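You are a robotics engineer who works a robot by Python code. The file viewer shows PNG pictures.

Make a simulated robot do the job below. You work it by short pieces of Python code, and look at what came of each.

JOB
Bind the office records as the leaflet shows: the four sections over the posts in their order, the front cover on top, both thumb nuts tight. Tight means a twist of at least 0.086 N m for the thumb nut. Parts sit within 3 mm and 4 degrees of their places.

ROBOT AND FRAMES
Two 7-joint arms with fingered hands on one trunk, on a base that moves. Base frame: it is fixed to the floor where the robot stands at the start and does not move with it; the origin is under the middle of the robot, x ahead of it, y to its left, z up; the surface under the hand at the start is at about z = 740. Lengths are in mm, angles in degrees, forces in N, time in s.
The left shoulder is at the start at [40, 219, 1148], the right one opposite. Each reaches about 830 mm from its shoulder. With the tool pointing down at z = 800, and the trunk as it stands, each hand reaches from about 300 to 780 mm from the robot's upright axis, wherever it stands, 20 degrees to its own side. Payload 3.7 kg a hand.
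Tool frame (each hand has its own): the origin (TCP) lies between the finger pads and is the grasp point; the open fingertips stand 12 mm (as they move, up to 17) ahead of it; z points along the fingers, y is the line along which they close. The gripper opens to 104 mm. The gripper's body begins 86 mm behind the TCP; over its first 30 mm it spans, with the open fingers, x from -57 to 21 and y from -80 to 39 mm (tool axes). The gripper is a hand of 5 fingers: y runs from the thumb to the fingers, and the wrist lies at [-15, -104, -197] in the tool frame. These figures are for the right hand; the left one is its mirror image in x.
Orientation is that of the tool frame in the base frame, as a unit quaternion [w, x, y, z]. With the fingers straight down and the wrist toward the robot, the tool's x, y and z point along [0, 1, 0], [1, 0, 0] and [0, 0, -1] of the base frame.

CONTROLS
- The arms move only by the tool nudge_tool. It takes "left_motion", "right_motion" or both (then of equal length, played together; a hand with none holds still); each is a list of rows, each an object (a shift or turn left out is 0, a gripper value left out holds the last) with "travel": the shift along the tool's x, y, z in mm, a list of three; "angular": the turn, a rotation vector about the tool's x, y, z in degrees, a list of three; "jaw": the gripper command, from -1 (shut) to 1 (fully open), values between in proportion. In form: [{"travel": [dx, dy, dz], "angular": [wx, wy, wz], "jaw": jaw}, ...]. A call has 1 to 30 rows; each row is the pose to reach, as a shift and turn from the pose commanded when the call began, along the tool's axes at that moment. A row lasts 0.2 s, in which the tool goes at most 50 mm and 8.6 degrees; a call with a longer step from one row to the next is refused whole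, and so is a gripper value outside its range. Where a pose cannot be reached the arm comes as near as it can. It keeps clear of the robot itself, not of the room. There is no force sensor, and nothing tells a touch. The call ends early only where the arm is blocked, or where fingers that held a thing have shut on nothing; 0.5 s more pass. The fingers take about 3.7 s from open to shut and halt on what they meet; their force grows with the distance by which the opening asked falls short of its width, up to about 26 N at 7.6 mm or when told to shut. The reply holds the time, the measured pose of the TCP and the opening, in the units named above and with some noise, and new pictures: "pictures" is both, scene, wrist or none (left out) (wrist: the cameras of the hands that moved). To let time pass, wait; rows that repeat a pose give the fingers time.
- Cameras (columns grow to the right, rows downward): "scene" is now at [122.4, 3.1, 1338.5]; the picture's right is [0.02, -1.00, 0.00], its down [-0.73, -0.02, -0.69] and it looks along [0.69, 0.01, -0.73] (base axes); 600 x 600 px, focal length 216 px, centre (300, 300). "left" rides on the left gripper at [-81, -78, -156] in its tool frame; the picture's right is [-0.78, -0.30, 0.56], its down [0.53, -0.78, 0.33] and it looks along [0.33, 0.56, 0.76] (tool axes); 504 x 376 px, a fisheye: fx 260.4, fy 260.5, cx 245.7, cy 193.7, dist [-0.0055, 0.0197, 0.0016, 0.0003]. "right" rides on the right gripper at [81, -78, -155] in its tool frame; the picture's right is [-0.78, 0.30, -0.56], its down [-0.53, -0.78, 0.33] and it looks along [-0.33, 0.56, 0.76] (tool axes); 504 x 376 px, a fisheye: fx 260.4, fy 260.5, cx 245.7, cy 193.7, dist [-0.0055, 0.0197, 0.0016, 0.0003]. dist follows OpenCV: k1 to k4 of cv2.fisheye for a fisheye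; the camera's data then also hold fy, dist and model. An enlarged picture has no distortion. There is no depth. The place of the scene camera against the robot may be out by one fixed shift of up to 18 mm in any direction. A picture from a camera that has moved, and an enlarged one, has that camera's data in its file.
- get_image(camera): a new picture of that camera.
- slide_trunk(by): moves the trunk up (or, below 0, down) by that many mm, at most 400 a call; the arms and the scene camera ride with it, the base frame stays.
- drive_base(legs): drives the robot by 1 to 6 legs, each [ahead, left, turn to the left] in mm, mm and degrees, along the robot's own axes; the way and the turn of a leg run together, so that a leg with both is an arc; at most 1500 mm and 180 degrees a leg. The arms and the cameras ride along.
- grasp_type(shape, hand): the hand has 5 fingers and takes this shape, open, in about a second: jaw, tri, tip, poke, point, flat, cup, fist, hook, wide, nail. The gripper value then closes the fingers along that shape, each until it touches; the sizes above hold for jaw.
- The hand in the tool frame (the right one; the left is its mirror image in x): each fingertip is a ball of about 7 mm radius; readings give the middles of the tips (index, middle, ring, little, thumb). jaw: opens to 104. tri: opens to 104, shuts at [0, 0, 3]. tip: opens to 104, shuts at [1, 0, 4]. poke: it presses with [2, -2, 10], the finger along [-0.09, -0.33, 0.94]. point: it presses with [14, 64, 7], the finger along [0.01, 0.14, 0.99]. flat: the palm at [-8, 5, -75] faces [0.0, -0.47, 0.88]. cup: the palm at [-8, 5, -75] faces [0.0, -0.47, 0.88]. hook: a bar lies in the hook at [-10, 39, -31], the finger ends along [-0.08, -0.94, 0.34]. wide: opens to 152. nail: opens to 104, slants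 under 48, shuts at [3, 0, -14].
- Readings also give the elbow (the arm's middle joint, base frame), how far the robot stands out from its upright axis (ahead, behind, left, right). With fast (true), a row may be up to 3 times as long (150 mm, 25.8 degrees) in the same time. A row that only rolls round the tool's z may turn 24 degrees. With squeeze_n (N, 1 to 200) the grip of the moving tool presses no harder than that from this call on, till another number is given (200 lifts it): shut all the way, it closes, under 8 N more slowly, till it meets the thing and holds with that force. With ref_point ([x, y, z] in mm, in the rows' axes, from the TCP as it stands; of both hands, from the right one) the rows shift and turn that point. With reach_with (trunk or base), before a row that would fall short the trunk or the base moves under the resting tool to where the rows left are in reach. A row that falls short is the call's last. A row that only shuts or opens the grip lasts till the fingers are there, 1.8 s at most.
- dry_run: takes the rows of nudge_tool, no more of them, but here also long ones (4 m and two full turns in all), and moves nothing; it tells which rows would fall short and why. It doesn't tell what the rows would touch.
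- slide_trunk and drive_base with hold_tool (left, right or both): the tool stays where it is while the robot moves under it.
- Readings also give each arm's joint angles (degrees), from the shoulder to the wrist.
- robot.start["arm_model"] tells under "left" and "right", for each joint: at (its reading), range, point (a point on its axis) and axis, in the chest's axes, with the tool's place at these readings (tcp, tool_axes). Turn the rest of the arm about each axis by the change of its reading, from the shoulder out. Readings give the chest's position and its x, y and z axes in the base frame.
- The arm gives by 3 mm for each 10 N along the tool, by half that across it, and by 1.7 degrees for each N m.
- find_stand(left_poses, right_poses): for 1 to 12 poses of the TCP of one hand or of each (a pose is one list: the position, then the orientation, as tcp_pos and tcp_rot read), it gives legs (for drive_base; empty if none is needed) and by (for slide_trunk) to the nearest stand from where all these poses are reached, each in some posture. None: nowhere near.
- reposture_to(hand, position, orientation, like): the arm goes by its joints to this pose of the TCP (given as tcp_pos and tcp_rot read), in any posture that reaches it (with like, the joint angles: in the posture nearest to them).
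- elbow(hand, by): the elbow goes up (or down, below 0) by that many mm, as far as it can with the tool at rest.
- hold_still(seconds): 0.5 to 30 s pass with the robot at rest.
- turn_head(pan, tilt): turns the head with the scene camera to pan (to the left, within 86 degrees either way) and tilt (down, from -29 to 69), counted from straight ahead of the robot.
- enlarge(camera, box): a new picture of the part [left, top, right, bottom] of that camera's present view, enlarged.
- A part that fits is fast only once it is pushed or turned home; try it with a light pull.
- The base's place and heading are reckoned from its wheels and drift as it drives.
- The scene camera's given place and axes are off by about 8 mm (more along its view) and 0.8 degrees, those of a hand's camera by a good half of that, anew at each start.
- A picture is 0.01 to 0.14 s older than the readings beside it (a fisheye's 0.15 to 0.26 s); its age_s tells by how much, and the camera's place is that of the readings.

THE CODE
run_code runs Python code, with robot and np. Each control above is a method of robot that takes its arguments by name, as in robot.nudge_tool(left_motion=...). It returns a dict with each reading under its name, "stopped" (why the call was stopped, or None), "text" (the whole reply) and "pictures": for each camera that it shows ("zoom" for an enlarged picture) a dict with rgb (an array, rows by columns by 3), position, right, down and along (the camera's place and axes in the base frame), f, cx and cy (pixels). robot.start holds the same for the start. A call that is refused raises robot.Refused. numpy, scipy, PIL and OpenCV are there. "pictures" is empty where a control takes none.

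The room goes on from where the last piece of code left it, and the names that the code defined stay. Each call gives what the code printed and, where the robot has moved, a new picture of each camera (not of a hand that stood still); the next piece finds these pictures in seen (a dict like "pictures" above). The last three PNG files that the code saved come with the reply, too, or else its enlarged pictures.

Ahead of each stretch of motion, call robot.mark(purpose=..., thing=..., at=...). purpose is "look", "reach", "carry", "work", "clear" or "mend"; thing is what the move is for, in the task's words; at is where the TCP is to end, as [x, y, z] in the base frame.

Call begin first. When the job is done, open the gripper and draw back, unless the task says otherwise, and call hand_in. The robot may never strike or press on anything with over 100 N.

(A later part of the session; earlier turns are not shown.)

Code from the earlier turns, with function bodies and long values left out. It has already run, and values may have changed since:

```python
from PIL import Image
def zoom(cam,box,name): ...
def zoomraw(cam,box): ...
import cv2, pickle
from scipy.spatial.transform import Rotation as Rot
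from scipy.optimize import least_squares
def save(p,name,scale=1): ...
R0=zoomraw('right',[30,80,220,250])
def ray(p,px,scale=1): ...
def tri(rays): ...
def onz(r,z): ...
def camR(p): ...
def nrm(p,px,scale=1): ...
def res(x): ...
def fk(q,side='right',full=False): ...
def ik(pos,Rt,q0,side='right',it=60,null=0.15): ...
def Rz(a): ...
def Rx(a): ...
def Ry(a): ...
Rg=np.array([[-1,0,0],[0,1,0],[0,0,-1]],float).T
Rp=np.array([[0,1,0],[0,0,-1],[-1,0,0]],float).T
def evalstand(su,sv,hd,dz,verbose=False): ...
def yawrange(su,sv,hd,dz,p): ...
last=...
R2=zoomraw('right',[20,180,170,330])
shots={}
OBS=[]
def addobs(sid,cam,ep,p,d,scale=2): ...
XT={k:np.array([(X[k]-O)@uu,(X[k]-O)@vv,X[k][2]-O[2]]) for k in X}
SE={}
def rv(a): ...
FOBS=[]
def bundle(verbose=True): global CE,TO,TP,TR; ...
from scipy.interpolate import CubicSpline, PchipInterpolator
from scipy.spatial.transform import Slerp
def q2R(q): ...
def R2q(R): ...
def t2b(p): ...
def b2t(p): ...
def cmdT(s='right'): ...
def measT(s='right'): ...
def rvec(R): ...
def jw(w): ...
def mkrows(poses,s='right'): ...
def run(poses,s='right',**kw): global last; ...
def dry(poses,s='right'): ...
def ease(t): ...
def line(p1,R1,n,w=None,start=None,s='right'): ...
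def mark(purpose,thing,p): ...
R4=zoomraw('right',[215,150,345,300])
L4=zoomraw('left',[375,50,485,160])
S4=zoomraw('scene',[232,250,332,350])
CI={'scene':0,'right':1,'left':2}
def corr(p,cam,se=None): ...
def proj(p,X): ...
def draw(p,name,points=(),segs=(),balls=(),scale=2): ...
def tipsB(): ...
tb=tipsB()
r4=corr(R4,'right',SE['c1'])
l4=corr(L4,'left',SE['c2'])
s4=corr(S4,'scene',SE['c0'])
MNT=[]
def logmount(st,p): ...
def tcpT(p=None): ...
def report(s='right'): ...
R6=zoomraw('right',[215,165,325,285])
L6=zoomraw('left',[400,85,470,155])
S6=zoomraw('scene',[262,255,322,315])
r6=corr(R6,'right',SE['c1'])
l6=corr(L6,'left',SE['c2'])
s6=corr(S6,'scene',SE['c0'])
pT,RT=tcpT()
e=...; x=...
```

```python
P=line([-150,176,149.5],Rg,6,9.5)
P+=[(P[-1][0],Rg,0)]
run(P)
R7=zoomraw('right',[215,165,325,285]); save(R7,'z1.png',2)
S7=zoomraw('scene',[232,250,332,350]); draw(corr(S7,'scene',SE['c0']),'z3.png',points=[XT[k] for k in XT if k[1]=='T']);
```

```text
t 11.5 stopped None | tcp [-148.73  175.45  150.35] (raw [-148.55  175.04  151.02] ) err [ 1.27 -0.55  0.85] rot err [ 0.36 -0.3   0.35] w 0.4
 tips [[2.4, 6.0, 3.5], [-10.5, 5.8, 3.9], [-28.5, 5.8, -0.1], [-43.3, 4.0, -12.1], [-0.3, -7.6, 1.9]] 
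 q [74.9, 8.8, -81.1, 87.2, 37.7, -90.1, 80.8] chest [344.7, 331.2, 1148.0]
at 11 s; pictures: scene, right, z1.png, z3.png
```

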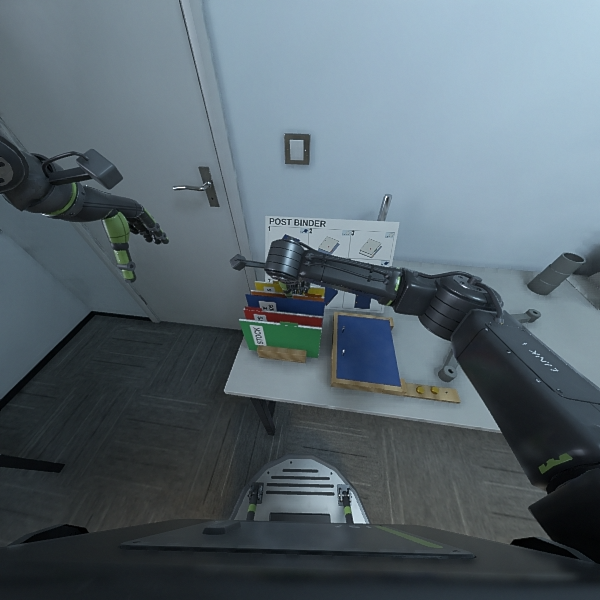

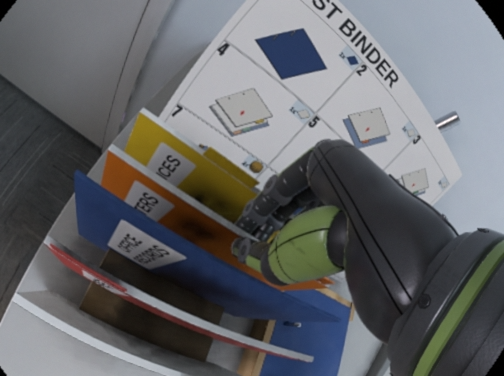

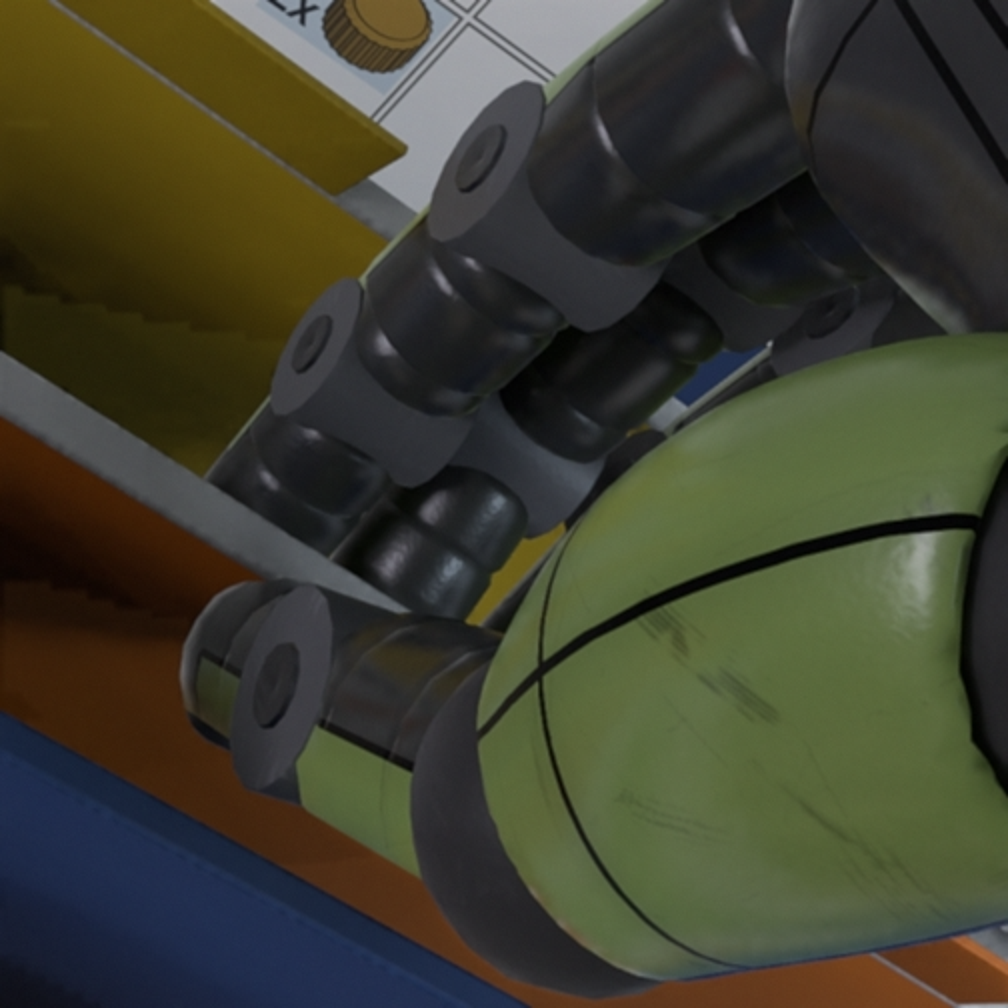

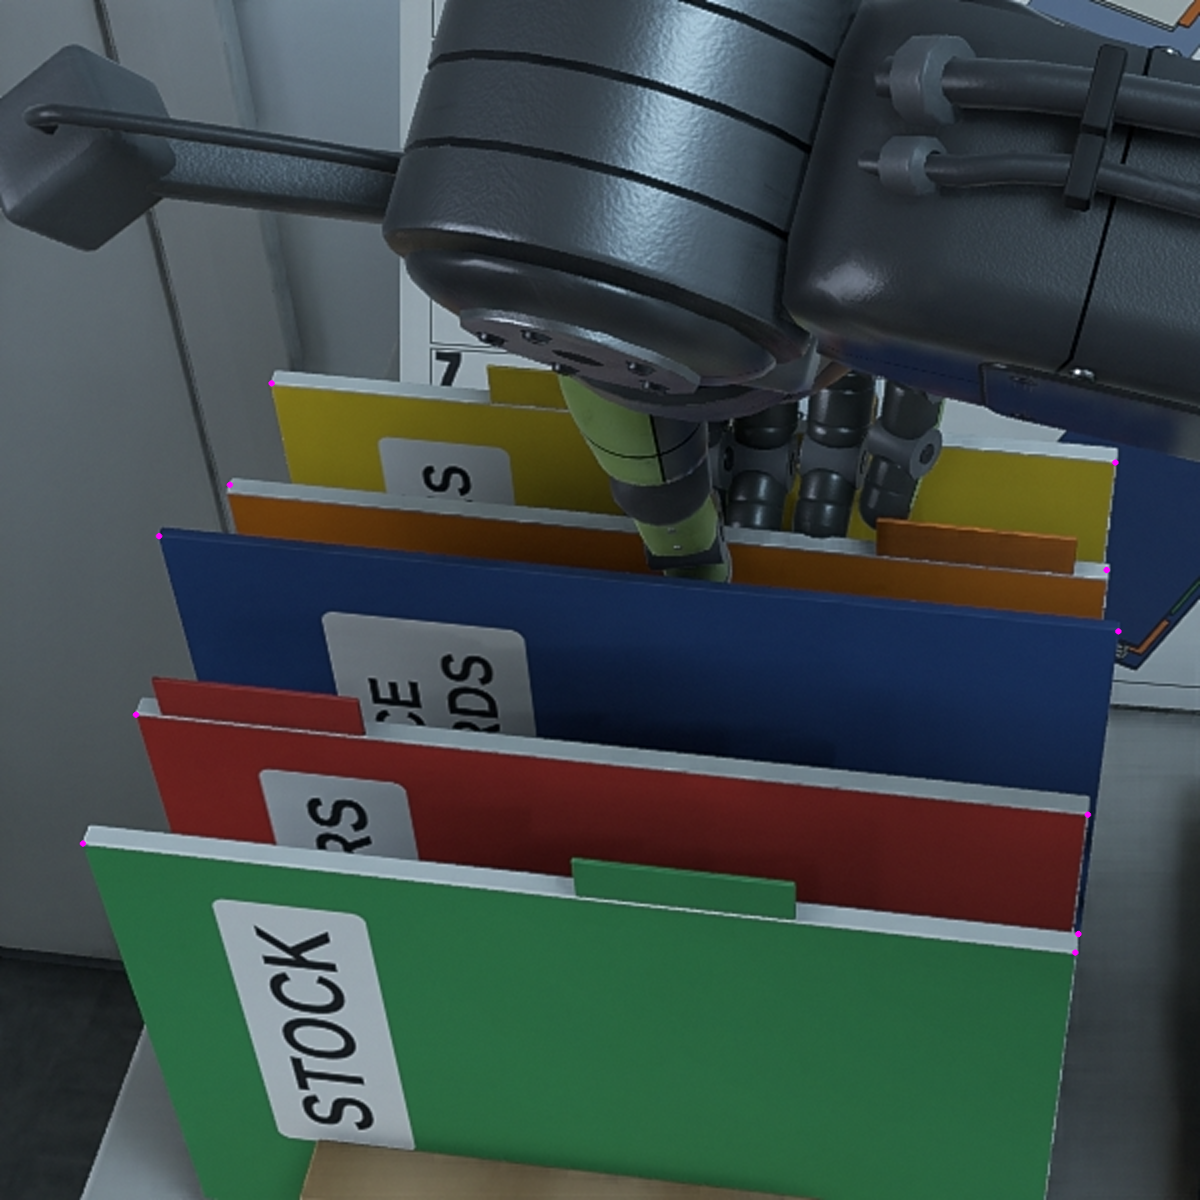

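```python
RACKV={'g':(62.5,68),'r':(98.5,104),'b':(136,140),'o':(171,176.5),'y':(207.5,213)}
inrack=set('grby')
def boxdist(P,lo,hi): return np.linalg.norm(np.maximum(0,np.maximum(np.array(lo)-P,P-np.array(hi))),axis=1)
def segdist(P,a,b):
    a=np.array(a,float);b=np.array(b,float);t=np.clip((P-a)@(b-a)/((b-a)@(b-a)),0,1);return np.linalg.norm(P-a-t[:,None]*(b-a),axis=1)
def clearance(P):
    d={}
    for k in inrack: d[k]=boxdist(P,[-266,RACKV[k][0],0],[-50,RACKV[k][1],174 if k=='b' else 168]).min()
    d['rack']=boxdist(P,[-228,46,0],[-88,230,45]).min()
    d['tray']=boxdist(P,[-12,-12,0],[178,229,61]).min()
    n=np.array([0,-274,142.]);n/=np.linalg.norm(n);d['leaf']=((P-[0,268,5])@n).min()
    return d
def plate(x0,x1,z0,z1): return np.array([[x,0,z] for x in np.linspace(x0,x1,43) for z in np.linspace(z0,z1,31)])
HAND=np.array([[x,y,z] for x in(-58,24) for y,z in((-20,10),(20,10),(41,-30),(41,-100),(-55,-50),(-80,-129),(-150,-200),(-60,-230))]+[[81+a,-78+b,-155+c] for a in(-25,30) for b in(-30,25) for c in(-35,20)],float)
def bez(C,t):
    C=[np.array(c,float) for c in C]
    while len(C)>1: C=[a+(b-a)*t for a,b in zip(C,C[1:])]
    return C[0]
def carry(p1,R1,n=30,up=55,c1=190,c2=(0,0,170),r0=0.40,r1=0.97):
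    p0,R0=cmdT();a=p0+[0,0,up];p1=np.array(p1,float)
    pts=np.array([p0+(a-p0)*t for t in np.linspace(0,1,20)[:-1]]+[bez([a,a+[0,0,c1],p1+c2,p1],t) for t in np.linspace(0,1,200)])
    s=np.r_[0,np.cumsum(np.linalg.norm(np.diff(pts,axis=0),axis=1))];d=rvec(R0.T@R1);out=[]
    def trap(t,a=0.18):
        t=np.clip(t,0,1);v=1/(1-a)
        return v*t*t/(2*a) if t<a else (1-v*(1-t)**2/(2*a) if t>1-a else v*(t-a/2))
    for i in range(1,n+1):
        t=i/n;ss=trap(t,0.22)*s[-1]
        out.append((np.array([np.interp(ss,s,pts[:,k]) for k in range(3)]),R0@rv(d*trap((t-r0)/(r1-r0),0.15)),None))
    return out
def check(P,obj,verbose=True):
    pp,Rr=cmdT();q=np.array(last['right_joint angles']);Rc=np.array(last['chest axes']).T;pc=np.array(last['chest position'])
    for i,(p,R,w) in enumerate(P):
        d=clearance(obj@R.T+p) if obj is not None else {'-':999};h=clearance(HAND@R.T+p);k=min(d,key=d.get);kh=min(h,key=h.get)
        if verbose: print(i,np.round(p),k,round(d[k]),'hand',kh,round(h[kh]),'step',round(np.linalg.norm(p-pp)),round(np.linalg.norm(rvec(Rr.T@R)),1),'cam',np.round(p+R@[81,-78,-155]))
        pp,Rr=p,R
obj=plate(-96,114,-6,143)
P=carry([146,99,130],Rp,r0=0.42,r1=1.0,c1=190,c2=(0,0,170))
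check(P,obj);dry(P);print(b2t(L6['position']),b2t(last['left_tcp_pos']))
```

```text
0 [-150.  176.  151.] rack 0 hand y 12 step 2 0.0 cam [-231.   98.  306.]
1 [-150.  176.  156.] rack 0 hand y 12 step 5 0.0 cam [-231.   98.  311.]
2 [-150.  176.  165.] rack 0 hand y 12 step 8 0.0 cam [-231.   98.  320.]
3 [-150.  176.  176.] rack 0 hand y 12 step 12 0.0 cam [-231.   98.  331.]
4 [-150.  176.  192.] rack 4 hand b 18 step 15 0.0 cam [-231.   98.  347.]
5 [-150.  176.  210.] rack 22 hand b 31 step 18 0.0 cam [-231.   98.  365.]
6 [-148.  175.  231.] y 32 hand b 50 step 22 0.0 cam [-229.   97.  386.]
7 [-142.  174.  253.] y 34 hand b 70 step 22 0.0 cam [-223.   96.  408.]
8 [-132.  171.  272.] b 31 hand b 89 step 22 0.0 cam [-213.   93.  427.]
9 [-117.  167.  288.] b 27 hand b 104 step 22 0.0 cam [-198.   89.  443.]
10 [-98. 163. 300.] b 23 hand b 116 step 22 0.0 cam [-179.   85.  455.]
11 [-78. 157. 306.] b 17 hand b 122 step 22 0.0 cam [-159.   79.  461.]
12 [-57. 152. 309.] b 11 hand b 125 step 22 0.2 cam [-138.   74.  465.]
13 [-35. 146. 309.] b 2 hand b 126 step 22 2.8 cam [-114.   75.  468.]
14 [-14. 141. 305.] b 0 hand b 124 step 22 5.9 cam [-87.  84. 473.]
15 [  7. 135. 300.] b 5 hand b 122 step 22 8.0 cam [-56.  98. 477.]
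16 [ 27. 130. 292.] r 6 hand b 122 step 22 8.1 cam [-23. 112. 476.]
17 [ 46. 125. 282.] r 2 hand b 124 step 22 8.1 cam [ 11. 126. 470.]
18 [ 64. 120. 271.] r 1 hand b 129 step 22 8.1 cam [ 45. 139. 460.]
19 [ 82. 116. 257.] r 3 hand b 135 step 22 8.1 cam [ 80. 151. 446.]
20 [ 97. 112. 243.] b 6 hand tray 142 step 22 8.1 cam [115. 161. 427.]
21 [112. 108. 226.] b 0 hand tray 125 step 22 8.1 cam [149. 170. 403.]
22 [124. 105. 208.] b 7 hand tray 107 step 22 8.1 cam [181. 177. 376.]
23 [134. 102. 189.] b 20 hand tray 90 step 22 8.1 cam [210. 183. 345.]
24 [140. 101. 171.] b 31 hand tray 71 step 18 8.1 cam [235. 186. 314.]
25 [144. 100. 157.] b 39 hand tray 55 step 15 8.1 cam [257. 188. 284.]
26 [145.  99. 145.] y 41 hand tray 42 step 12 8.1 cam [275. 187. 255.]
27 [146.  99. 137.] y 46 hand tray 34 step 8 7.5 cam [290. 184. 229.]
28 [146.  99. 132.] y 51 hand tray 29 step 5 4.7 cam [298. 181. 213.]
29 [146.  99. 130.] b 53 hand tray 28 step 2 1.6 cam [301. 180. 208.]
every row is in reach
right fingertips at the last pose, as now bent (base frame): [[648.0, -64.0, 869.0], [637.0, -57.0, 869.0], [620.0, -52.0, 869.0], [601.0, -55.0, 871.0], [646.0, -64.0, 883.0]]
[-307.54  -13.61  498.32] [-397.01   53.64  344.82]
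at 11 s; pictures: scene
```

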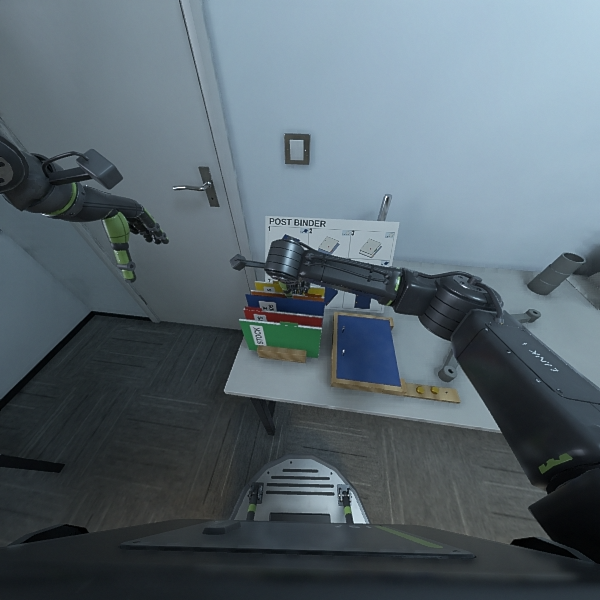

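```python
from scipy.optimize import minimize
def trap(t,a=0.18):
    t=np.clip(t,0,1);v=1/(1-a)
    return v*t*t/(2*a) if t<a else (1-v*(1-t)**2/(2*a) if t>1-a else v*(t-a/2))
def carry2(p1,R1,x,n=30,up=50,r0=0.40):
    p0,R0=cmdT();a=p0+[0,0,up];p1=np.array(p1,float)
    C=np.array([a,a+[0,0,abs(x[0])+30],x[1:4],p1+x[4:7],p1]);t=np.linspace(0,1,120)[:,None]
    B=sum(c*k*t**i*(1-t)**(4-i) for i,(c,k) in enumerate(zip(C,(1,4,6,4,1))))
    pts=np.vstack([p0,B]);s=np.r_[0,np.cumsum(np.linalg.norm(np.diff(pts,axis=0),axis=1))];d=rvec(R0.T@R1);out=[]
    for i in range(1,n+1):
        t=i/n;ss=trap(t,0.22)*s[-1]
        out.append((np.array([np.interp(ss,s,pts[:,k]) for k in range(3)]),R0@rv(d*trap((t-r0)/(1-r0),0.17)),None))
    return out,s[-1],B
def plan_carry(p1,R1,ext,droop=(0,15),clr=26):
    base=np.array([[x,0,z] for x in np.linspace(ext[0],ext[1],15) for z in np.linspace(ext[2],ext[3],11) if x in ext[:2] or z==ext[3]])
    def cost(x):
        P,L,B=carry2(p1,R1,x);c=L+40*(np.diff(B,2,axis=0)**2).sum()
        for p,R,w in P[7:]:
            g=max(0,-R[2,1]);pts=np.vstack([base@(R@Rx(-a*g)).T+p for a in droop]+[HAND@R.T+p])
            for k,v in clearance(pts).items():
                if k!='tray' or p is not P[-1][0]: c+=0.6*max(0,(clr if k!='tray' else 8)-v)**2
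        return c
    p0=cmdT()[0]
    s=minimize(cost,[170,0,p0[1],420,30,0,170],method='Powell',options={'maxfev':500,'xtol':1,'ftol':1e-3})
    P,L,B=carry2(p1,R1,s.x);print(s.x,L,s.fun);return P
import time;t0=time.time()
P=plan_carry([146,99,130],Rp,(-96,114,-6,143));print(time.time()-t0)
check(P,obj);dry(P);
```

```text
[159.78 102.89 210.71 322.36 -10.87  43.78 181.28] 557.788259612226 648.3600126869846
1.105701208114624
0 [-150.  176.  151.] rack 0 hand y 12 step 2 0.0 cam [-231.   98.  306.]
1 [-150.  176.  157.] rack 0 hand y 12 step 5 0.0 cam [-231.   98.  312.]
2 [-150.  176.  166.] rack 0 hand y 12 step 9 0.0 cam [-231.   98.  321.]
3 [-150.  176.  178.] rack 0 hand y 12 step 13 0.0 cam [-231.   98.  333.]
4 [-150.  176.  195.] rack 7 hand b 19 step 16 0.0 cam [-231.   98.  350.]
5 [-149.  176.  214.] rack 26 hand b 34 step 20 0.0 cam [-230.   98.  369.]
6 [-146.  177.  237.] y 31 hand b 56 step 23 0.0 cam [-227.   99.  392.]
7 [-137.  177.  260.] y 30 hand b 78 step 24 0.0 cam [-218.   99.  415.]
8 [-125.  179.  280.] y 29 hand b 97 step 24 0.0 cam [-206.  101.  435.]
9 [-107.  180.  296.] y 27 hand b 114 step 24 0.0 cam [-188.  102.  451.]
10 [-87. 181. 308.] y 26 hand b 126 step 24 0.0 cam [-168.  103.  463.]
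11 [-65. 182. 317.] y 26 hand b 134 step 24 0.0 cam [-146.  104.  472.]
12 [-41. 182. 321.] y 28 hand b 140 step 24 1.3 cam [-121.  107.  478.]
13 [-18. 181. 323.] y 33 hand b 143 step 24 3.9 cam [-94. 116. 486.]
14 [  6. 180. 322.] b 30 hand b 148 step 24 6.6 cam [-63. 130. 493.]
15 [ 29. 177. 318.] b 26 hand y 152 step 24 8.0 cam [-29. 147. 498.]
16 [ 52. 173. 311.] b 25 hand y 157 step 24 8.0 cam [  7. 161. 497.]
17 [ 73. 167. 301.] b 26 hand y 162 step 24 8.0 cam [ 43. 174. 490.]
18 [ 92. 160. 289.] b 27 hand b 167 step 24 8.0 cam [ 78. 184. 478.]
19 [108. 152. 273.] b 26 hand b 169 step 24 8.0 cam [112. 191. 460.]
20 [120. 143. 255.] b 26 hand tray 154 step 24 8.0 cam [143. 196. 437.]
21 [129. 134. 235.] b 26 hand tray 134 step 24 8.0 cam [172. 199. 410.]
22 [136. 125. 213.] b 29 hand tray 113 step 24 8.0 cam [198. 200. 378.]
23 [140. 117. 192.] b 33 hand tray 94 step 23 8.0 cam [221. 199. 345.]
24 [142. 111. 173.] y 35 hand tray 73 step 20 8.0 cam [242. 197. 312.]
25 [144. 106. 158.] y 36 hand tray 56 step 16 8.0 cam [262. 195. 280.]
26 [145. 103. 146.] y 40 hand tray 42 step 13 8.0 cam [279. 190. 251.]
27 [146. 101. 137.] y 47 hand tray 34 step 9 6.6 cam [292. 185. 227.]
28 [146.  99. 132.] y 51 hand tray 29 step 5 3.9 cam [299. 181. 213.]
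29 [146.  99. 130.] b 53 hand tray 28 step 2 1.3 cam [301. 180. 208.]
every row is in reach
right fingertips at the last pose, as now bent (base frame): [[648.0, -64.0, 869.0], [637.0, -57.0, 869.0], [620.0, -52.0, 869.0], [601.0, -55.0, 871.0], [646.0, -64.0, 883.0]]
at 11 s; pictures: scene
```

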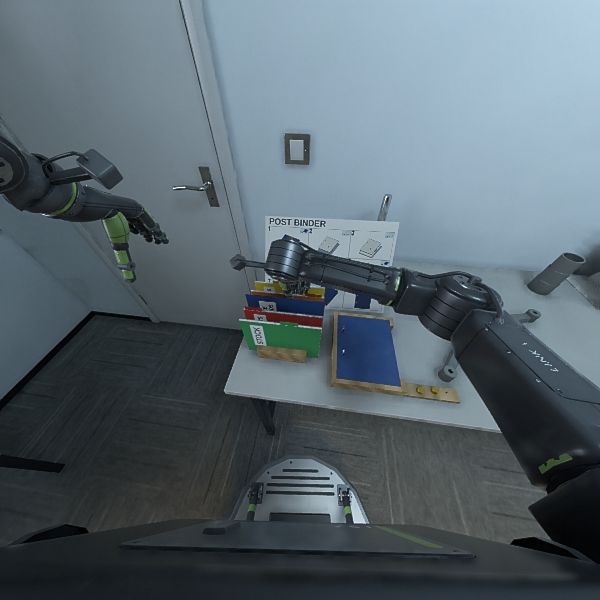

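```python
PATH=[(cmdT()[0],cmdT()[1],None)]+P
def sub(PATH,a,b,n,acc=0.25):
    pos=np.array([p[0] for p in PATH]);sl=Slerp(np.arange(len(PATH)),Rot.from_matrix([p[1] for p in PATH]));cs=CubicSpline(np.arange(len(PATH)),pos)
    m=np.r_[0,np.cumsum([np.hypot(np.linalg.norm(pos[i+1]-pos[i])/32,np.linalg.norm(rvec(PATH[i][1].T@PATH[i+1][1]))/8) for i in range(len(PATH)-1)])]
    out=[]
    for i in range(1,n+1):
        k=np.interp(m[a]+(m[b]-m[a])*trap(i/n,acc),m,np.arange(len(PATH)));out.append((cs(k),sl([k]).as_matrix()[0],None))
    return out
A0=zoomraw('right',[90,130,270,290])
mark('carry','orange section',[146,99,70])
run(sub(PATH,0,4,5,0.4))
A1=zoomraw('right',[90,130,270,290])
Image.fromarray(np.hstack([A0['rgb'],A1['rgb']]).astype('uint8')).resize((1512,756)).save('z1.png')
```

```text
t 12.8 stopped None | tcp [-149.23  174.04  177.72] (raw [-148.49  173.7   178.22] ) err [ 0.77 -1.96 -0.67] rot err [ 0.3  -0.28  0.28] w 0.0
 tips [[5.8, 6.0, 3.6], [-10.5, 5.8, 3.9], [-27.0, 6.3, 0.0], [-42.9, 2.9, -11.4], [1.2, -8.0, 2.0]] 
 q [77.2, 8.7, -78.9, 88.0, 39.7, -92.9, 79.6] chest [344.7, 331.1, 1148.0]
at 13 s; pictures: scene, right, z1.png
```

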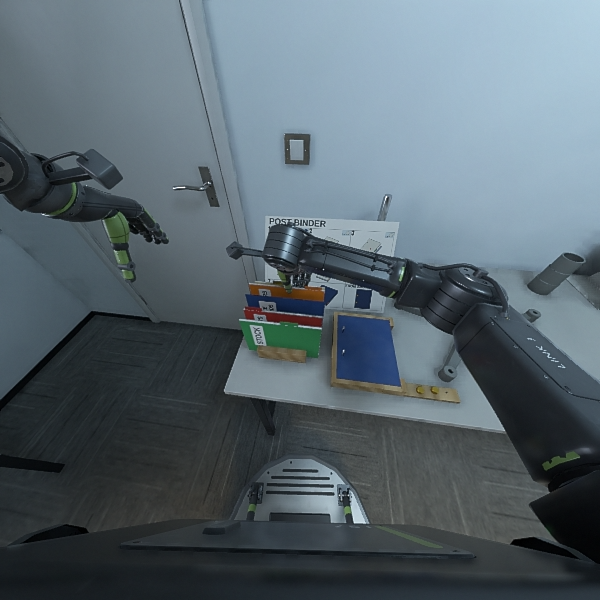

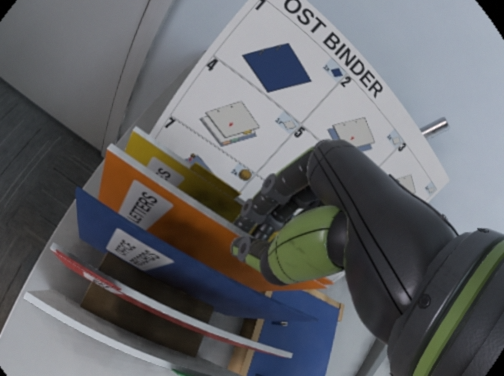

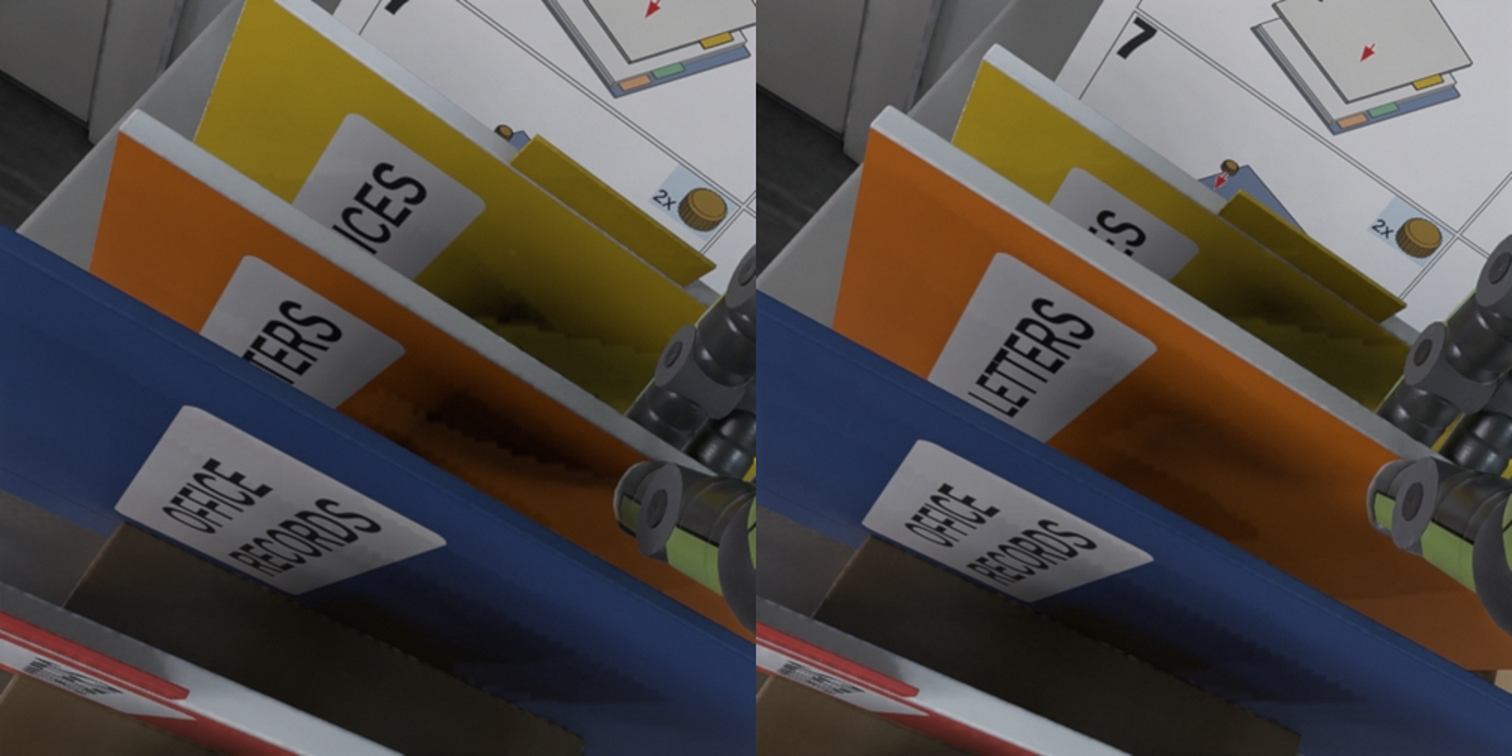

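```python
run(sub(PATH,4,20,18,0.2))
S8=zoomraw('scene',[265,195,415,345]); save(S8,'z1.png',2)
R8=zoomraw('right',[60,120,340,376]); save(R8,'z2.png',2)
```

```text
t 17.2 stopped None | tcp [109.6  151.08 275.3 ] (raw [109.39 150.81 274.32] ) err [ 1.98 -0.57  2.31] rot err [-0.22 -0.08  0.18] w 0.0
 tips [[8.6, 5.2, 3.0], [-11.6, 4.9, 2.9], [-28.5, 4.2, 0.3], [-42.9, 2.9, -11.4], [-0.9, -8.2, 2.8]] 
 q [73.2, 53.2, -52.5, 98.2, 85.6, -96.0, 85.2] chest [343.0, 330.2, 1147.3]
at 17 s; pictures: scene, right, z1.png, z2.png
```

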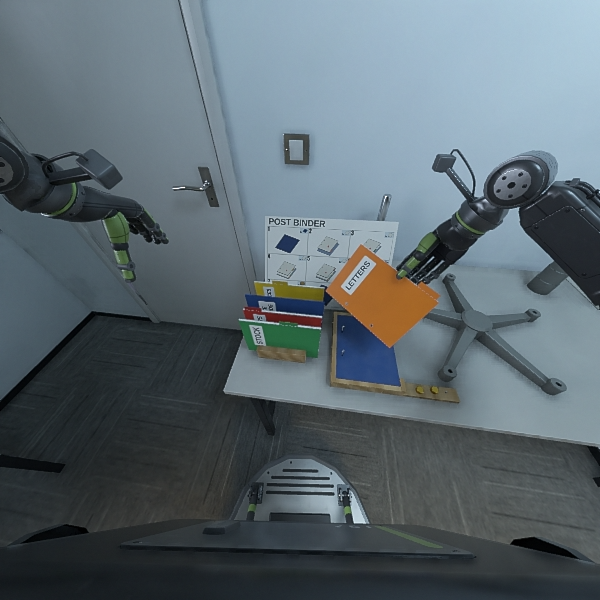

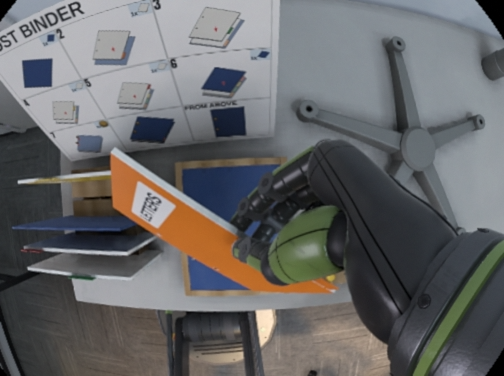

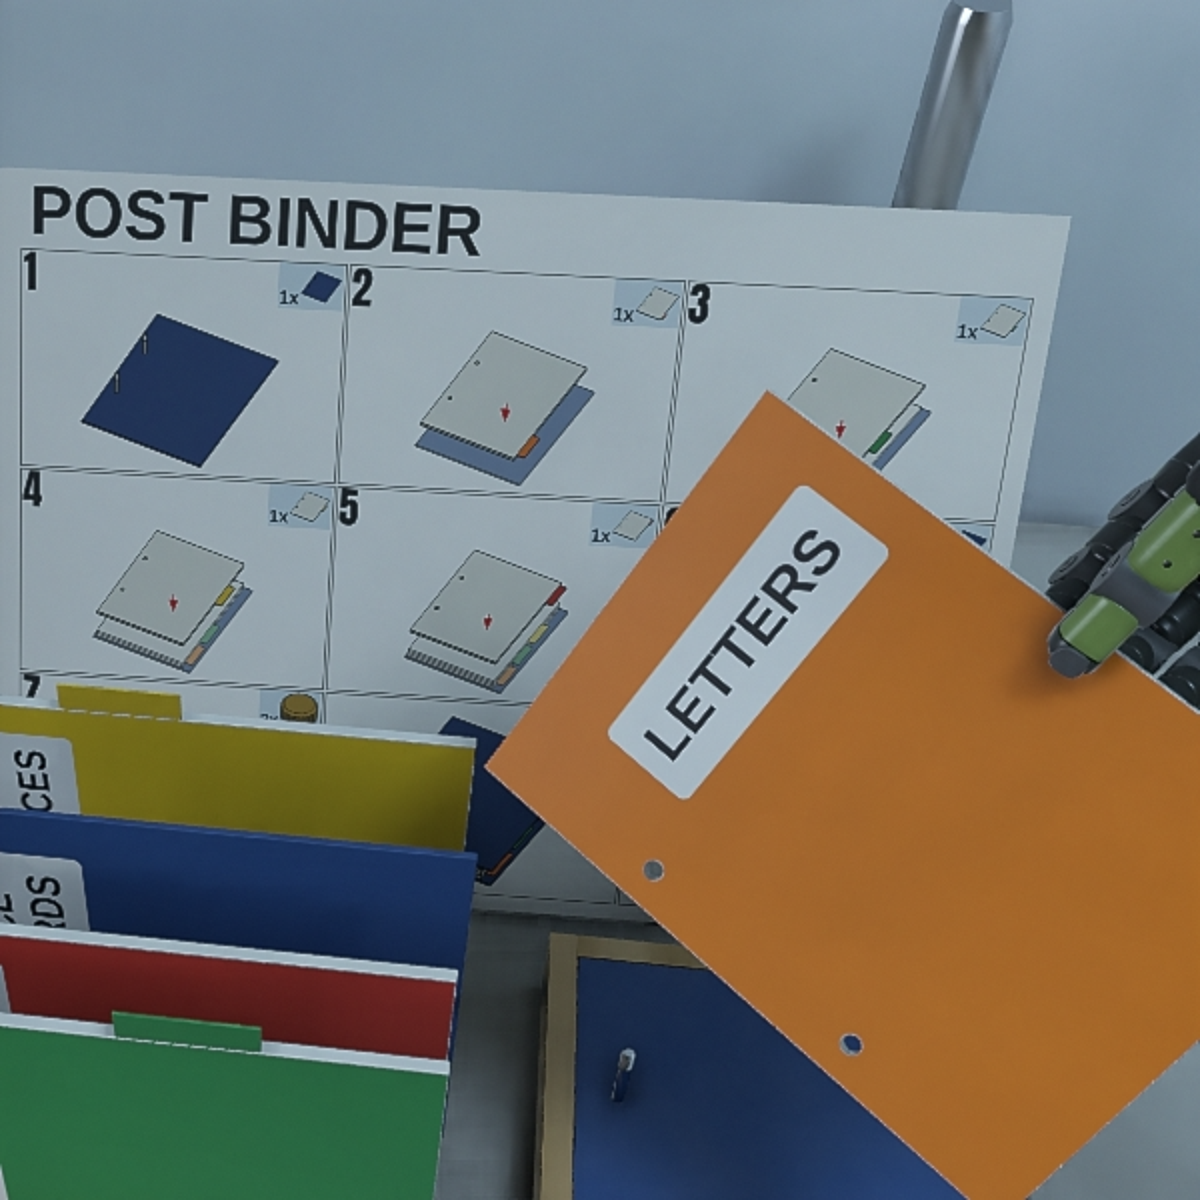

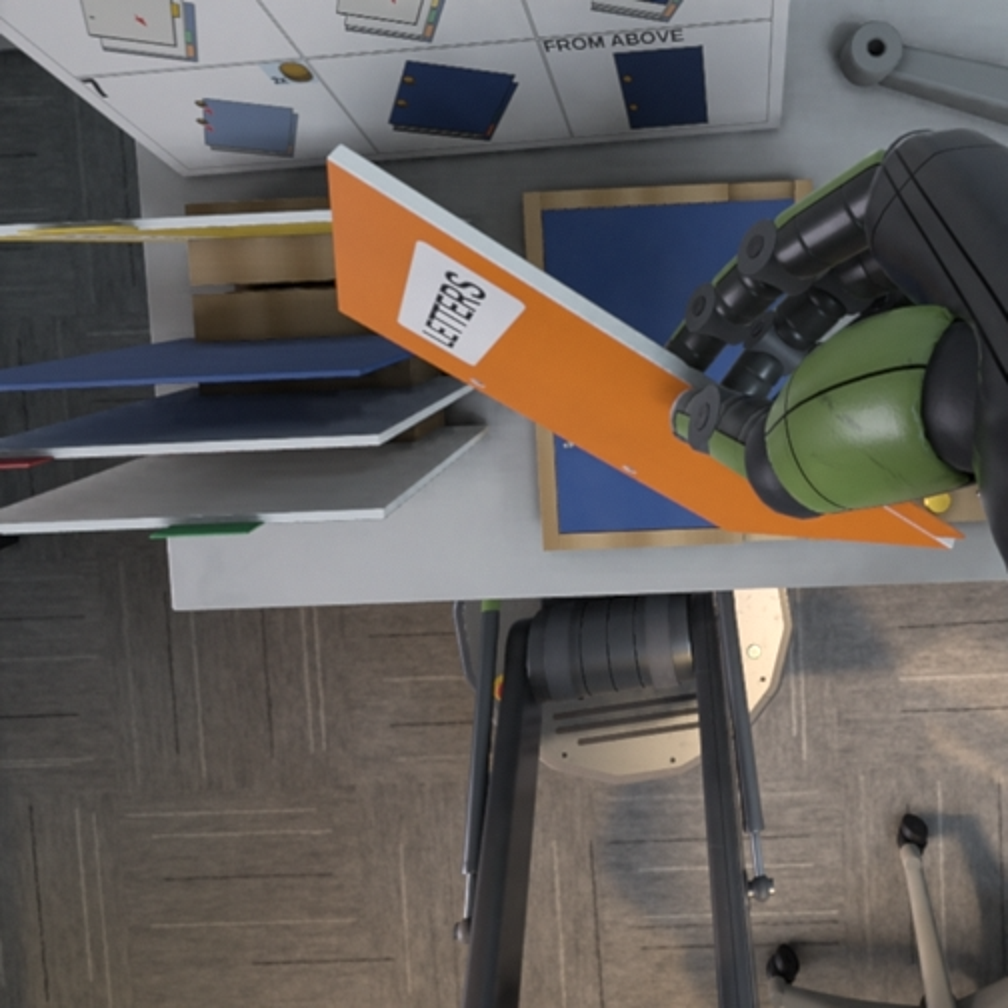

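```python
def fullpic(cam): return robot.get_image(camera=cam)['pictures'][cam]
def projfull(p,X):
    q=(np.atleast_2d(X)-p['position'])@camR(p)
    if p.get('model')=='fisheye':
        r=np.hypot(q[:,0],q[:,1]);t=np.arctan2(r,q[:,2]);k=p['dist'];td=t*(1+k[0]*t**2+k[1]*t**4+k[2]*t**6+k[3]*t**8)
        return np.c_[p['cx']+p['f']*td*q[:,0]/r,p['cy']+p['fy']*td*q[:,1]/r]
    return proj(p,X)
DSE={'scene':SE['c0'].copy(),'right':np.zeros(6),'left':SE['c2'].copy()}
def zoomat(cam,Xp,half,fp=None):
    fp=fp or corr(fullpic(cam),cam,DSE[cam]);c=np.round(projfull(fp,Xp)[0]).astype(int);H,W=fp['rgb'].shape[:2]
    c=np.clip(c,half,[W-half,H-half])
    return zoomraw(cam,[int(c[0]-half),int(c[1]-half),int(c[0]+half),int(c[1]+half)])
def tiles(cam,d,name,half=10,T=300,cols=4):
    fp=corr(fullpic(cam),cam,DSE[cam]);out={};rows=-(-len(d)//cols);W=np.zeros((rows*T,cols*T,3),'uint8')
    for i,(k,Xp) in enumerate(d.items()):
        z=zoomat(cam,Xp,half,fp);sc=T/z['rgb'].shape[1];im=cv2.resize(z['rgb'].astype('uint8'),(T,T),interpolation=cv2.INTER_AREA)
        im=(255*(im/255.)**0.75).astype('uint8')
        c=proj(corr(z,cam,DSE[cam]),Xp)[0]*sc;cv2.circle(im,(int(round(c[0]-.5)),int(round(c[1]-.5))),1,(255,0,255),-1);cv2.putText(im,k,(4,16),0,0.55,(255,255,0),1)
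        off=np.array([(i%cols)*T,(i//cols)*T]);W[off[1]:off[1]+T,off[0]:off[0]+T]=im;out[k]=(z,off,sc);print(k,np.round(c+off),end='; ')
    print();Image.fromarray(W).save(name);return out
def tiledir(t,k,px): z,off,sc=t[k];return nrm(z,np.array(px)-off,sc)
def addtiles(sid,cam,t,d):
    for k,px in d.items():
        z=t[k][0];shots[sid]=(CI[cam],1,np.array(z['position'],float),camR(z));OBS.append((k,sid,tiledir(t,k,px)))
# page frame: X to the tab, Y to the page top, Z out of the front face (front face Z=0)
Rtp=np.array([[0,0,-1],[1,0,0],[0,-1,0]],float).T
GR=[np.array([-95.7,-2.5,142.5]),Rtp.copy()]
PG={'SN':[0,0,0],'SF':[0,210,0],'TN':[148,0,0],'TF':[148,210,0],'HN':[12,65,0],'HF':[12,145,0]}
def pagepose():
    pT,RT=tcpT();return pT+RT@GR[0],RT@GR[1]
po,Ro=pagepose();pg={k:po+Ro@np.array(v) for k,v in PG.items()}
TS=tiles('scene',{**pg,**{k:XT[k] for k in('cNL','cFL','cNR','gTR','yTL','gTL')}},'z1.png')
TRt=tiles('right',{**pg,**{k:XT[k] for k in('cNL','cFL','frameNL','frameFL','gTR','rTR','bTR','leafR','chairF','gTL')}},'z2.png')
```

```text
SN [150. 148.]; SF [448. 152.]; TN [751. 154.]; TF [1053.  151.]; HN [149. 453.]; HF [447. 449.]; cNL [751. 448.]; cFL [1054.  447.]; cNR [148. 752.]; gTR [450. 752.]; yTL [751. 750.]; gTL [1053.  752.]; 
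SN [150. 147.]; SF [453. 151.]; TN [747. 150.]; TF [1052.  151.]; HN [152. 447.]; HF [450. 450.]; cNL [751. 447.]; cFL [1050.  451.]; frameNL [153. 749.]; frameFL [450. 752.]; gTR [753. 747.]; rTR [1050.  748.]; bTR [ 153. 1049.]; leafR [ 447. 1052.]; chairF [ 747. 1050.]; gTL [1055. 1046.];
at 17 s; pictures: z1.png, z2.png
```

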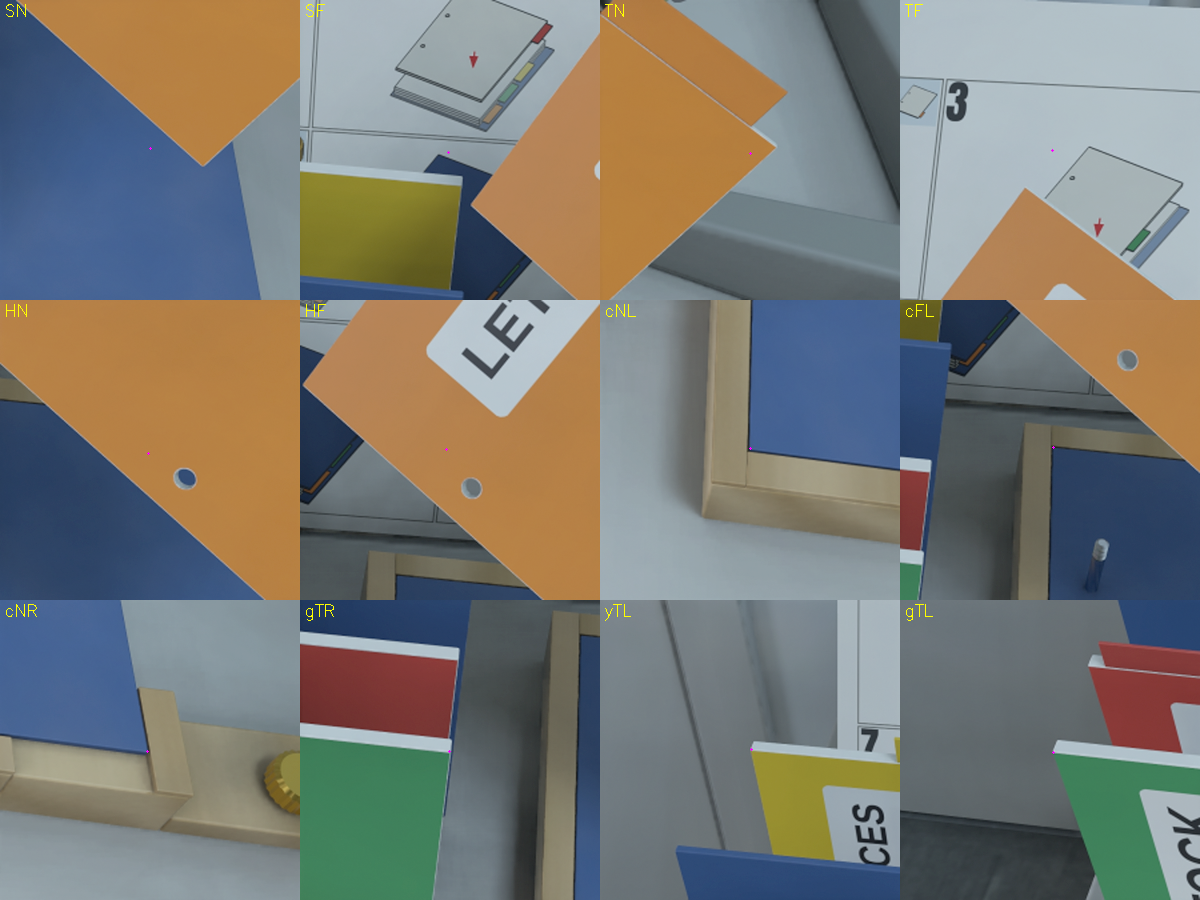

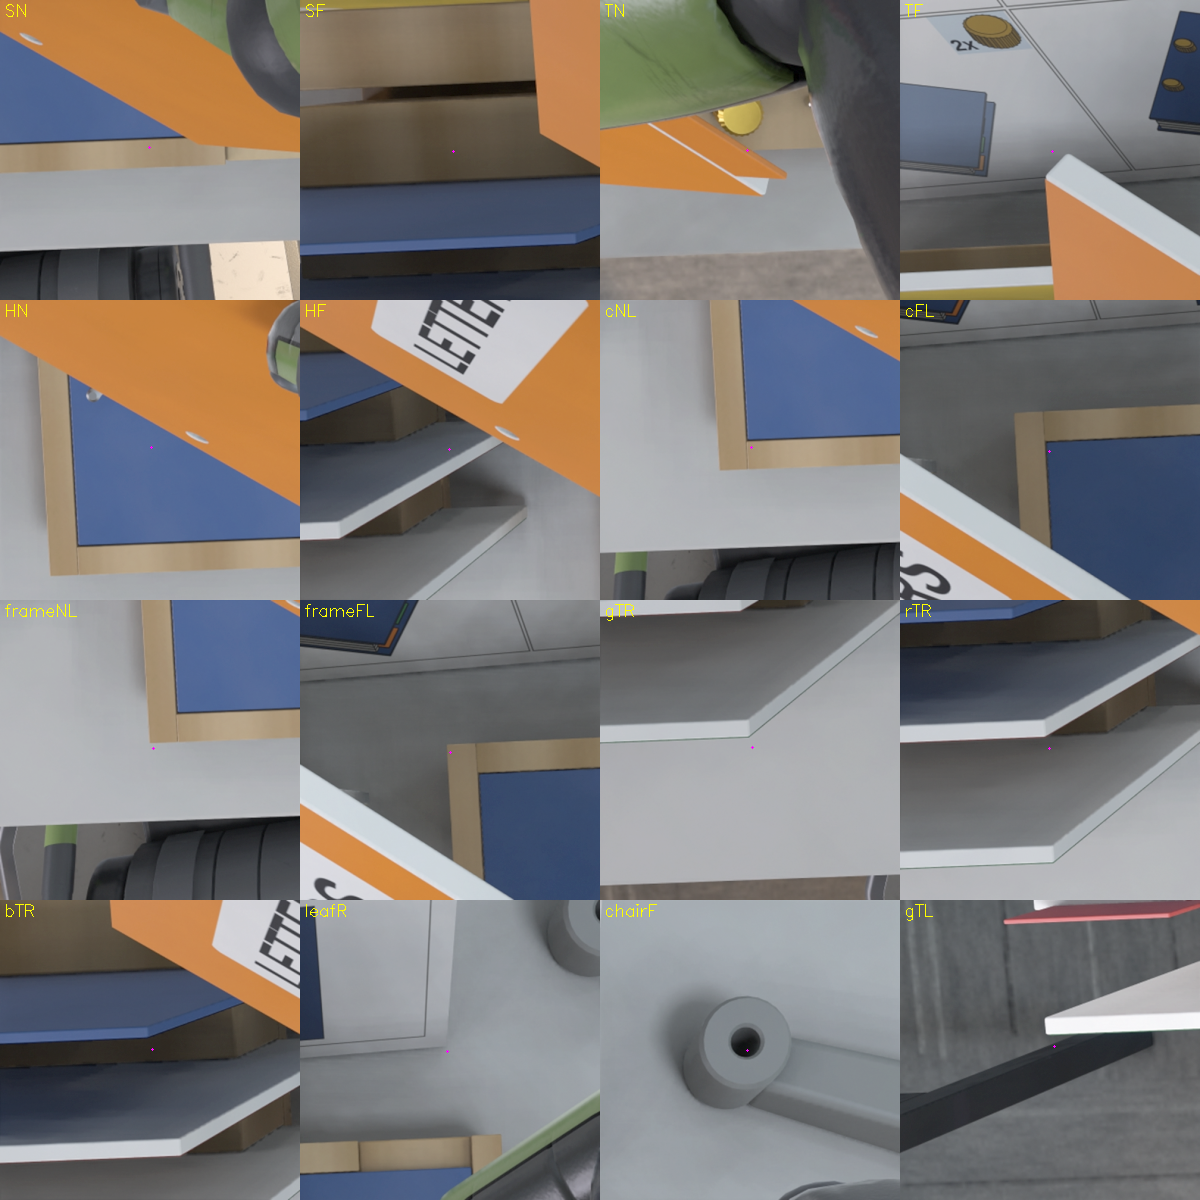

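```python
addtiles('d1','right',TRt,{'cNL':(747,439.5),'cFL':(1047,442),'frameNL':(150,742.5),'frameFL':(447,744),'gTR':(749,736.5),'rTR':(1046,736),'bTR':(149,1036),'chairF':(745.5,1042),'gTL':(1046,1034),'leafR':(446,1046)})
addtiles('d0','scene',TS,{'cNL':(750.5,449),'cFL':(1054,448),'cNR':(147.5,751.5),'gTR':(449,752),'yTL':(751,750.5),'gTL':(1053,753)})
bundle(False)
for s in SE: print(s,SE[s])
print([(k,XT[k]) for k in ('cFR','postN_top','postF_top','oTL','oTR')])
DSE['scene']=SE['d0'].copy()
def camT(z,cam,se): q=corr(z,cam,se);return q['position'],camR(q)
def fitpage(ob,po,Ro,model=PG):
    def res(x):
        R=Ro@rv(x[3:]);r=[]
        for k,(c,Rc),d in ob:
            q=Rc.T@(po+x[:3]+R@np.array(model[k],float)-c);r+=list(q-d*np.linalg.norm(q))
        return np.array(r)
    s=least_squares(res,np.zeros(6));print('page residuals',[(o[0],round(float(e),2)) for o,e in zip(ob,np.linalg.norm(s.fun.reshape(-1,3),axis=1))])
    return po+s.x[:3],Ro@rv(s.x[3:])
cs=camT(TS['SN'][0],'scene',SE['d0']);cr=camT(TRt['SN'][0],'right',SE['d1'])
ob=[(k,cs,tiledir(TS,k,px)) for k,px in {'SN':(203,166),'SF':(471,205),'TN':(775,147),'TF':(1025,188),'HN':(185,479),'HF':(471.5,488.5)}.items()]
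ob+=[(k,cr,tiledir(TRt,k,px)) for k,px in {'SN':(198,144),'SF':(540,133),'TN':(763,195),'TF':(1046,178),'HN':(197,437),'HF':(507,433)}.items()]
po,Ro=fitpage(ob,*pagepose());pT,RT=tcpT()
print('tcp',pT,'tcp in page',Ro.T@(pT-po),'rot in tool',rvec(RT.T@Ro@Rtp.T),'gravity in tool',RT.T@[0,0,-1])
GR=[RT.T@(po-pT),RT.T@Ro]
for k in('HN','HF'):
    z=TS[k][0];c=proj(corr(z,'scene',SE['d0']),po+Ro@np.array(PG[k]))[0].astype(int)
    Image.fromarray(z['rgb'].astype('uint8')[c[1]-50:c[1]+50,c[0]-50:c[0]+50]).resize((600,600),Image.BICUBIC).save(k+'.png')
    print('mm/px',(po+Ro@np.array(PG[k])-cs[0])@cs[1][:,2]/z['f']/6)
```

```text
cost 148.94910958715172 rms 1.2504844376000153 [(('oTL', 'c2'), np.float64(5.8)), (('cNL', 'a2'), np.float64(5.5)), (('postN_base', 'a2'), np.float64(4.0)), (('leafR', 'a1'), np.float64(3.9)), (('postF_base', 'a2'), np.float64(3.1))]
[[  4.37   9.14  -2.59  -0.49   0.01   0.08]
 [ -2.54   4.18  -3.42  -0.25  -0.19  -0.23]
 [ -0.23  -1.96 -10.93  -0.22  -0.14   0.16]]
[ 629.97  108.71 -119.38  631.29  110.35 -119.1   742.52]
a0 [-0.26  0.08  0.14 -0.03 -0.11 -0.07]
a1 [ 0.39  0.28  0.01  0.02 -0.07  0.04]
a2 [-0.08  0.09  0.2   0.04 -0.11 -0.01]
b0 [ 0.09 -0.01  0.02  0.01  0.03  0.04]
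b1 [ 0.02 -1.55 -0.37  0.01  0.1   0.03]
b2 [ 0.06 -0.28  0.04 -0.06 -0.   -0.  ]
c1 [-0.47  0.05  0.28  0.03 -0.2   0.04]
c2 [ 0.01  0.12 -0.41 -0.01  0.09  0.03]
c0 [ 0.08 -0.03 -0.09 -0.    0.03  0.01]
d1 [-0.03  0.79 -0.02 -0.1   0.11 -0.18]
d0 [ 0.1  -0.01 -0.08  0.01  0.04  0.03]
[('cFR', array([165.88, 216.43,  32.74])), ('postN_top', array([15.65, 67.99, 60.57])), ('postF_top', array([ 15.64, 148.42,  61.08])), ('oTL', array([-262.74,  170.99,  155.93])), ('oTR', array([-52.98, 171.2 , 155.97]))]
page residuals [('SN', 0.19), ('SF', 0.2), ('TN', 0.25), ('TF', 0.14), ('HN', 0.19), ('HF', 0.12), ('SN', 0.05), ('SF', 0.21), ('TN', 0.07), ('TF', 0.28), ('HN', 0.01), ('HF', 0.15)]
tcp [109.25 149.91 275.86] tcp in page [144.37  97.04  -7.08] rot in tool [-5.8  -5.08  2.58] gravity in tool [-0.32  0.59  0.74]
mm/px 0.02546301384639339
mm/px 0.02662166462097425
at 17 s; pictures: HN.png, HF.png
```

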